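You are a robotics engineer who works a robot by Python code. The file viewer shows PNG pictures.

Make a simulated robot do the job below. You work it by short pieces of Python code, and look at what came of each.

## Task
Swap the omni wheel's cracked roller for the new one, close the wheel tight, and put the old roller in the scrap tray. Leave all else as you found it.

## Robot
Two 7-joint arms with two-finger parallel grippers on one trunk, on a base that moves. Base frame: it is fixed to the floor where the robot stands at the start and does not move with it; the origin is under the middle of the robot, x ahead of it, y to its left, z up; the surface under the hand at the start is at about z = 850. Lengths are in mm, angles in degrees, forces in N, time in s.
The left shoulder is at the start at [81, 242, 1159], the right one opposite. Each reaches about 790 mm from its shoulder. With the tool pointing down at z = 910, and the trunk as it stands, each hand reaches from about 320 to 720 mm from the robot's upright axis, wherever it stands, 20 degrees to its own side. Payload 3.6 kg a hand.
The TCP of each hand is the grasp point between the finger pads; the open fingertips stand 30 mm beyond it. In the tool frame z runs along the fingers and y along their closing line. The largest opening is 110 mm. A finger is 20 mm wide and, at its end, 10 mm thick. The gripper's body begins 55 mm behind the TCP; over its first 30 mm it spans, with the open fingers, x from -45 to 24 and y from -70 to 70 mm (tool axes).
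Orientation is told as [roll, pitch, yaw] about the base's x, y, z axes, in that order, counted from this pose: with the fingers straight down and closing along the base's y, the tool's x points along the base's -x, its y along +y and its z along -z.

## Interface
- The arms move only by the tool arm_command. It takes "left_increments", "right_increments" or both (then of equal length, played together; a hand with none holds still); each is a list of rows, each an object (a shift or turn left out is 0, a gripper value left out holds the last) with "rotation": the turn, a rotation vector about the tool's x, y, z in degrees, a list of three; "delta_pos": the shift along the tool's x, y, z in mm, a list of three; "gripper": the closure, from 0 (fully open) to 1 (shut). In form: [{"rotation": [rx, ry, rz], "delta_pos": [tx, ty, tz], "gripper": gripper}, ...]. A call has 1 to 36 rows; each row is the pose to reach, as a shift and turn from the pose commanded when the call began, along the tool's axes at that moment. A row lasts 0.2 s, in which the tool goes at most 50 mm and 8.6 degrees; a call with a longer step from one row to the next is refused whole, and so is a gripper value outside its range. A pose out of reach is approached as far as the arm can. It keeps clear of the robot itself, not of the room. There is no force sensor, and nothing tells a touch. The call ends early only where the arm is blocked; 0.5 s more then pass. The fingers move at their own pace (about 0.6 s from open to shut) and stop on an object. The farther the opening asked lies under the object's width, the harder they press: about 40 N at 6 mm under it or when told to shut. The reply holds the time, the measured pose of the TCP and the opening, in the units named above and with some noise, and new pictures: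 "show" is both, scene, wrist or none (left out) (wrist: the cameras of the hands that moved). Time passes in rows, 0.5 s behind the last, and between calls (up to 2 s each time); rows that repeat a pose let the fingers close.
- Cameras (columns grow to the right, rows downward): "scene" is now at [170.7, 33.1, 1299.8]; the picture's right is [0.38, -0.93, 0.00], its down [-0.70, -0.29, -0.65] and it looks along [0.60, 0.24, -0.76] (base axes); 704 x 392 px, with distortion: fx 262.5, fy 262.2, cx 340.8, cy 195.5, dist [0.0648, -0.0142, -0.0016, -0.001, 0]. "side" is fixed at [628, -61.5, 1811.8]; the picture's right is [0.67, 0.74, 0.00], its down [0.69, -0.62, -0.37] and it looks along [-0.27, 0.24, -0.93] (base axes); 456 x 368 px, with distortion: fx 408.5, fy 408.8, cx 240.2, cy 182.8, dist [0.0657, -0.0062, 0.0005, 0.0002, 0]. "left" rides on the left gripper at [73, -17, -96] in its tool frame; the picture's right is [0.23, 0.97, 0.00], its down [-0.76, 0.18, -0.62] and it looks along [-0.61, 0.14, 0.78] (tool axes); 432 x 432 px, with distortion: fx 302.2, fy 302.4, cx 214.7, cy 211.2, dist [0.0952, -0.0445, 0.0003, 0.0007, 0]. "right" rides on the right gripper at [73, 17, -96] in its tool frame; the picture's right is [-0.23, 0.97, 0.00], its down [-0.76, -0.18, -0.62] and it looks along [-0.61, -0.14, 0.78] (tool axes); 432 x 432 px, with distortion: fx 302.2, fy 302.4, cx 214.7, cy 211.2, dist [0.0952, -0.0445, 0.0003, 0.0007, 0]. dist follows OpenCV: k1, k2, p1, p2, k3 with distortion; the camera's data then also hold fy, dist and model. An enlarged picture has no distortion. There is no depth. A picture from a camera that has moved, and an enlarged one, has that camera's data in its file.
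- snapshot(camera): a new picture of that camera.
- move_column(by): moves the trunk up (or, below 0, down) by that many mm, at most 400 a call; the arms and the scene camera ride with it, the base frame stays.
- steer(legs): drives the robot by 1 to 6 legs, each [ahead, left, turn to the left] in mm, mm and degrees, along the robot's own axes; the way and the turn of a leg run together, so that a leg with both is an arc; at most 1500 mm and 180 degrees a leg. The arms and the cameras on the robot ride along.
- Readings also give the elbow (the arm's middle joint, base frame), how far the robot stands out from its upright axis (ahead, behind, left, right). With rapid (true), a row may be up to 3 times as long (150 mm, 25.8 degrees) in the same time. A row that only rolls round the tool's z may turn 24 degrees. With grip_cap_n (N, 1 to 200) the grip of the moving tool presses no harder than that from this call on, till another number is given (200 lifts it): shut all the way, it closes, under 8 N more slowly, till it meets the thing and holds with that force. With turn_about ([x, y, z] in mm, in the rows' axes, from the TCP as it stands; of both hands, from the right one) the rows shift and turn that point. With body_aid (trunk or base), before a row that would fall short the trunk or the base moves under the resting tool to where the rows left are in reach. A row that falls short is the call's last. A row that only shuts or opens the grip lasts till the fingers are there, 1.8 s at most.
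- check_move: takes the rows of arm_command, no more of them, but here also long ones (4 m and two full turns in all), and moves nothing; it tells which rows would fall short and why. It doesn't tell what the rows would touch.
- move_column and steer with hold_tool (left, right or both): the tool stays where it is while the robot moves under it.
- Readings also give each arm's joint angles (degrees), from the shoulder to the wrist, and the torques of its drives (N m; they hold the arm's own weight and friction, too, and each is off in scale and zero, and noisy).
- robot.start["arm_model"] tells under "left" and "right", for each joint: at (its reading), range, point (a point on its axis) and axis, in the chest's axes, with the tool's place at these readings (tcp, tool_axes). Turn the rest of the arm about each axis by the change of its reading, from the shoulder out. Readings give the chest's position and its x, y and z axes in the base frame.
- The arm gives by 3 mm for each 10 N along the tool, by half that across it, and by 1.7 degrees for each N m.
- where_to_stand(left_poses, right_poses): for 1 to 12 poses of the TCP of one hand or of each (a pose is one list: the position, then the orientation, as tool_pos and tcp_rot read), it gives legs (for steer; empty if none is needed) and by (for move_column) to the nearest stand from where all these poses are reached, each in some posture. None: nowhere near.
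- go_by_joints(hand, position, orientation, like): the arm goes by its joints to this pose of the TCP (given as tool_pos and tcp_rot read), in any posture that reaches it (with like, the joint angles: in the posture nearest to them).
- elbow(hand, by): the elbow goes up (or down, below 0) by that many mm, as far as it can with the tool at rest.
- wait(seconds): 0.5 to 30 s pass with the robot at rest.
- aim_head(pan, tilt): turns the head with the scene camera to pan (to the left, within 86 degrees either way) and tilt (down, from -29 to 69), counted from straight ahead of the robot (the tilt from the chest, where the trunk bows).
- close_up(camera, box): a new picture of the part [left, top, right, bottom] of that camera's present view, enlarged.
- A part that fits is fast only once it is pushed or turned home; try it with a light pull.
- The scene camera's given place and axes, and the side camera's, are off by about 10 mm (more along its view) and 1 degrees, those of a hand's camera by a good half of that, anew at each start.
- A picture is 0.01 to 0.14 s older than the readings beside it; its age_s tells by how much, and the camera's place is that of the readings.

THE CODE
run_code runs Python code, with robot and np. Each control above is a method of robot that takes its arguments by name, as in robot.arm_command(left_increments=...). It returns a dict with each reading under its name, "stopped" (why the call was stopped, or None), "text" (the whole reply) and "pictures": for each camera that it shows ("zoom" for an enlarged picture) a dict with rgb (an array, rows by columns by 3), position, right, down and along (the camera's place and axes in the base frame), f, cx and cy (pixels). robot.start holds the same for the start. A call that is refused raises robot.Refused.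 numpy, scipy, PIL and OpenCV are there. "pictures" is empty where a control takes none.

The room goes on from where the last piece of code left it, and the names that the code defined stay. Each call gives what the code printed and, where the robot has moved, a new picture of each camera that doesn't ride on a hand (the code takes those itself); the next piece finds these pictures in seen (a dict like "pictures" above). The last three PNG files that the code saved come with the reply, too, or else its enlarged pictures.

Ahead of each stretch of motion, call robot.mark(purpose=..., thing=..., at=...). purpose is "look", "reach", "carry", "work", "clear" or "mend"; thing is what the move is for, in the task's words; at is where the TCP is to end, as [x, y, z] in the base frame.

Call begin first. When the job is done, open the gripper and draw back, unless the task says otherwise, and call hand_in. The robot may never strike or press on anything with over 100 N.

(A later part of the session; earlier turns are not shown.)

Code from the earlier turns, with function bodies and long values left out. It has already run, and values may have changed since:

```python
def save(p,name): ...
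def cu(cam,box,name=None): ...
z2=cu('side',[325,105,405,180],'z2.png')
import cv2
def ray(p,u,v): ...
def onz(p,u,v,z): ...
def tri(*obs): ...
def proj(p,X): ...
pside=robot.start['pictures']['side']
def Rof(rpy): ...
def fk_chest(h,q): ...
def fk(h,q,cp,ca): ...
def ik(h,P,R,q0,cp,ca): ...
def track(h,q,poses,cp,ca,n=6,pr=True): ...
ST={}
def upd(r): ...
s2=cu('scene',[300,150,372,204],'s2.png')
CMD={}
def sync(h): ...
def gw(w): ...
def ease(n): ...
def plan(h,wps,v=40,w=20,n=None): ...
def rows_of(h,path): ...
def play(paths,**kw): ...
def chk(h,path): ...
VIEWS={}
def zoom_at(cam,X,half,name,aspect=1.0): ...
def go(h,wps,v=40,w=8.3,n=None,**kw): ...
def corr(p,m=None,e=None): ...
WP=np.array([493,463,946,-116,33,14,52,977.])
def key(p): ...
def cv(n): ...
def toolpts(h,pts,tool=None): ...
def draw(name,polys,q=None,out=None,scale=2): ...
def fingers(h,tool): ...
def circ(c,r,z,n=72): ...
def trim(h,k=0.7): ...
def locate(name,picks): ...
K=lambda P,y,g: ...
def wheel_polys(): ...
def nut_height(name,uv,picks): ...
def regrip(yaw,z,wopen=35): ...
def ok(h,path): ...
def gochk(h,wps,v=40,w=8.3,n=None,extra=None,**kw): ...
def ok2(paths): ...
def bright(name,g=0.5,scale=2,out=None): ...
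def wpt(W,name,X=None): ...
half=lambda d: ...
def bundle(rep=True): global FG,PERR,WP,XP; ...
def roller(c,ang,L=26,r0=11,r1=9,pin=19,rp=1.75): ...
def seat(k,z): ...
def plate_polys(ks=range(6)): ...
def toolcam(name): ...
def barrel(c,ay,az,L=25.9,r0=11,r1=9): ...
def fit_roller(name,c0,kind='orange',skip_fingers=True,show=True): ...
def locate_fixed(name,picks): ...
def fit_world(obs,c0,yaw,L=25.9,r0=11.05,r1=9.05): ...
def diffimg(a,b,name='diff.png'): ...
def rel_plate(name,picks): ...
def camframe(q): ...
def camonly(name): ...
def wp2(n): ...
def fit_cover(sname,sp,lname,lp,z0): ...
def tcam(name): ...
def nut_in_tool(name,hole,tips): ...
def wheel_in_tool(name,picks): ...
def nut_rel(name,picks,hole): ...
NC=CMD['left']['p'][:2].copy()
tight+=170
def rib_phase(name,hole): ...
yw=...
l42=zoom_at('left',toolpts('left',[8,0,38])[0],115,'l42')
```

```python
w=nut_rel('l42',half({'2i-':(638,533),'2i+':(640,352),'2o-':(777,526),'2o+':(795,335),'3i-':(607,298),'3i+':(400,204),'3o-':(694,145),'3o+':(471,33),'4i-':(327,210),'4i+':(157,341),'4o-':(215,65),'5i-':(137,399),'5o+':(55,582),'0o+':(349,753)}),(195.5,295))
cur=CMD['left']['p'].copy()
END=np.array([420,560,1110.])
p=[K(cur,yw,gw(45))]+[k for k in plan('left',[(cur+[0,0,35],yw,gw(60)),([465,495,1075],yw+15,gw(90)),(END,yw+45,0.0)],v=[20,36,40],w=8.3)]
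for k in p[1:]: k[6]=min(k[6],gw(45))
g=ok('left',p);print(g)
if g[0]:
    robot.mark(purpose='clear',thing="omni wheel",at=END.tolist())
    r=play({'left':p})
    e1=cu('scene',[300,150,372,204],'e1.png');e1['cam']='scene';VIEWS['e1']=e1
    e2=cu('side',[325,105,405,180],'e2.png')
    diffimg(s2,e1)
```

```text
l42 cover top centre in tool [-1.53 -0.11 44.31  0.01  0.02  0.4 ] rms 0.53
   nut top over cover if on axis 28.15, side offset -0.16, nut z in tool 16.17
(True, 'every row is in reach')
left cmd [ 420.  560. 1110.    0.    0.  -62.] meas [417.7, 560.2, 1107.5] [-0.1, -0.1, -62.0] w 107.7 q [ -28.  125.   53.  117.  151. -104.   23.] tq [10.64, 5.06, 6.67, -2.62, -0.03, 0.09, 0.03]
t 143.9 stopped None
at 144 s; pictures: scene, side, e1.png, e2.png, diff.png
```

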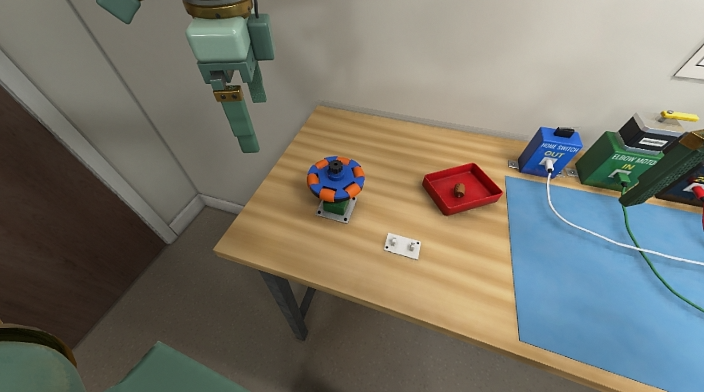

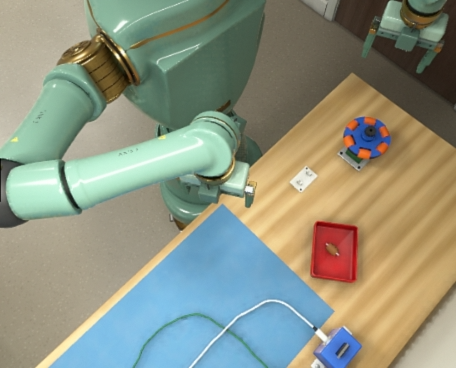

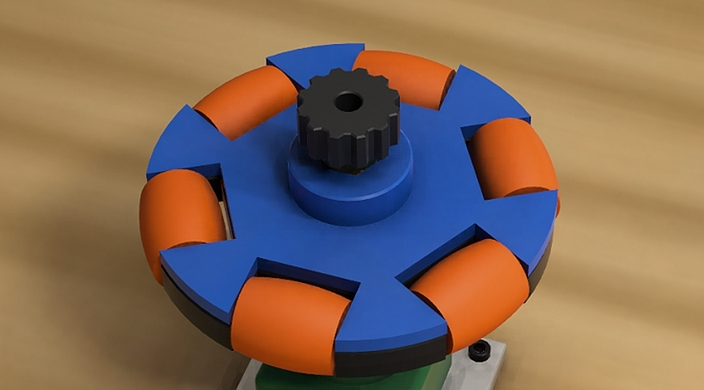

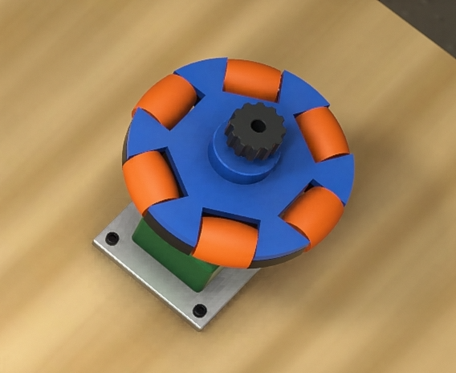

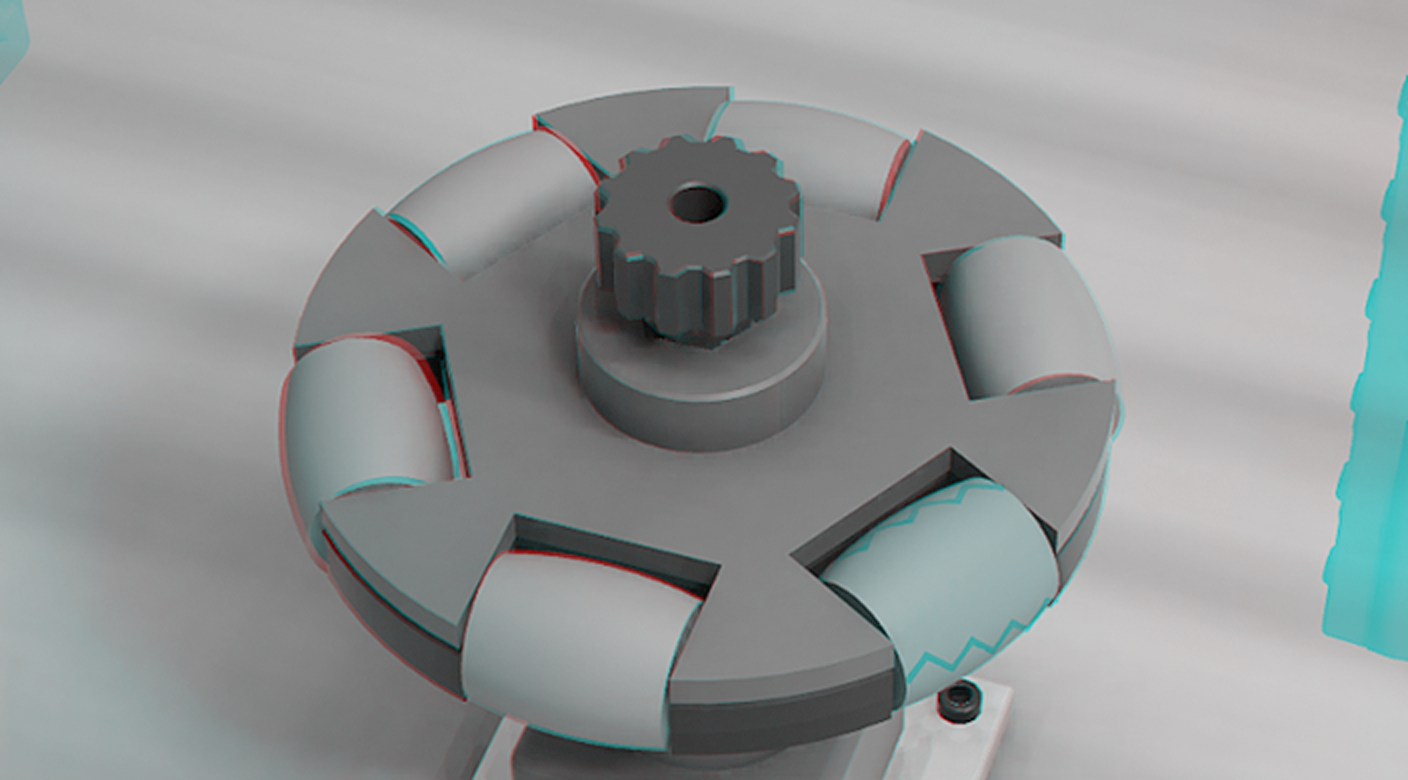

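```python
def shift(a,b,box):
    x0,y0_,x1,y1=box;g=lambda p:cv2.cvtColor(np.asarray(p['rgb']).astype(np.uint8),cv2.COLOR_RGB2GRAY)[y0_:y1,x0:x1].astype(np.float32)
    W=np.eye(2,3,dtype=np.float32);cv2.findTransformECC(g(a),g(b),W,cv2.MOTION_TRANSLATION,(3,200,1e-6),None,1);return W[:,2]
print('scene px: nut hole',shift(s2,e1,(326,84,374,118)),'hub',shift(s2,e1,(290,185,415,232)),'bolt',shift(s2,e1,(466,338,500,370)))
print('side px: nut hole',shift(z2,e2,(245,113,272,140)),'bolt',shift(z2,e2,(98,224,126,252)))
diffimg(pside,seen['side'],'d_side.png')
e3=cu('side',[295,210,375,290],'e3.png')
print(ST['left_grip_width'],ST['right_grip_width'])
```

```text
scene px: nut hole [-1.45  0.44] hub [-1.01  0.44] bolt [-1.09  0.23]
side px: nut hole [0.08 0.06] bolt [-0.03  0.03]
107.7 110.0
at 144 s; pictures: d_side.png, e3.png
```

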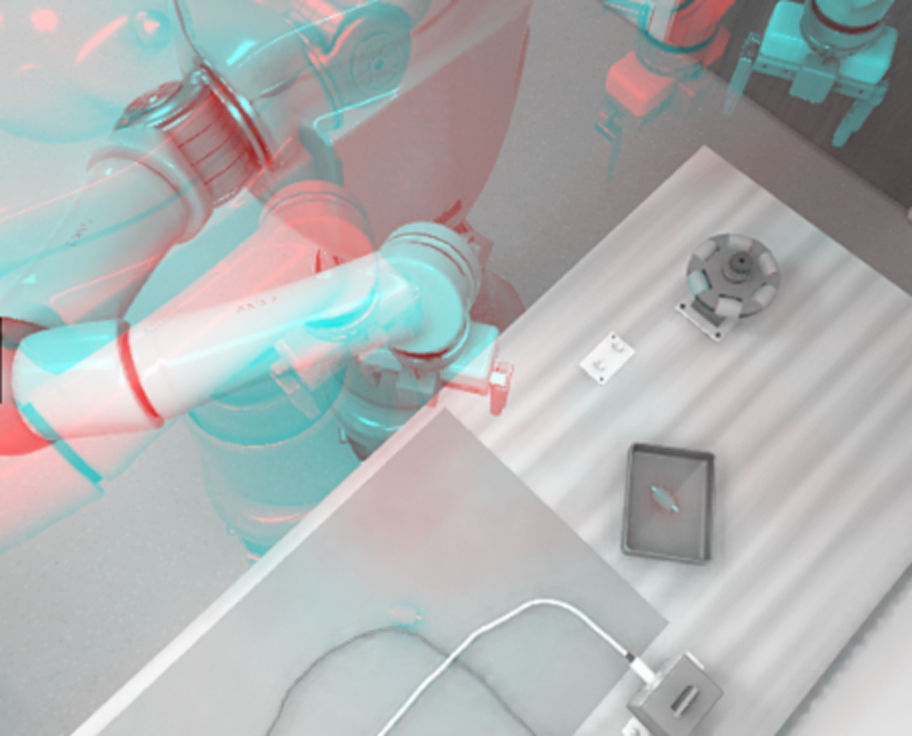

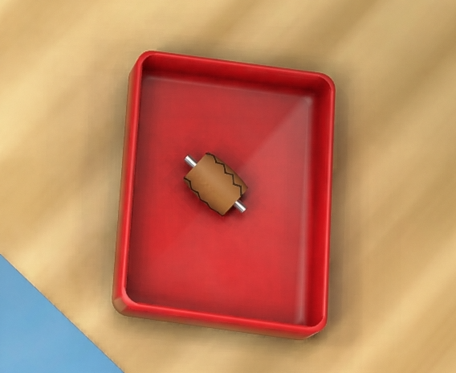

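Request:
hand_in()

```text
Handed in.
```

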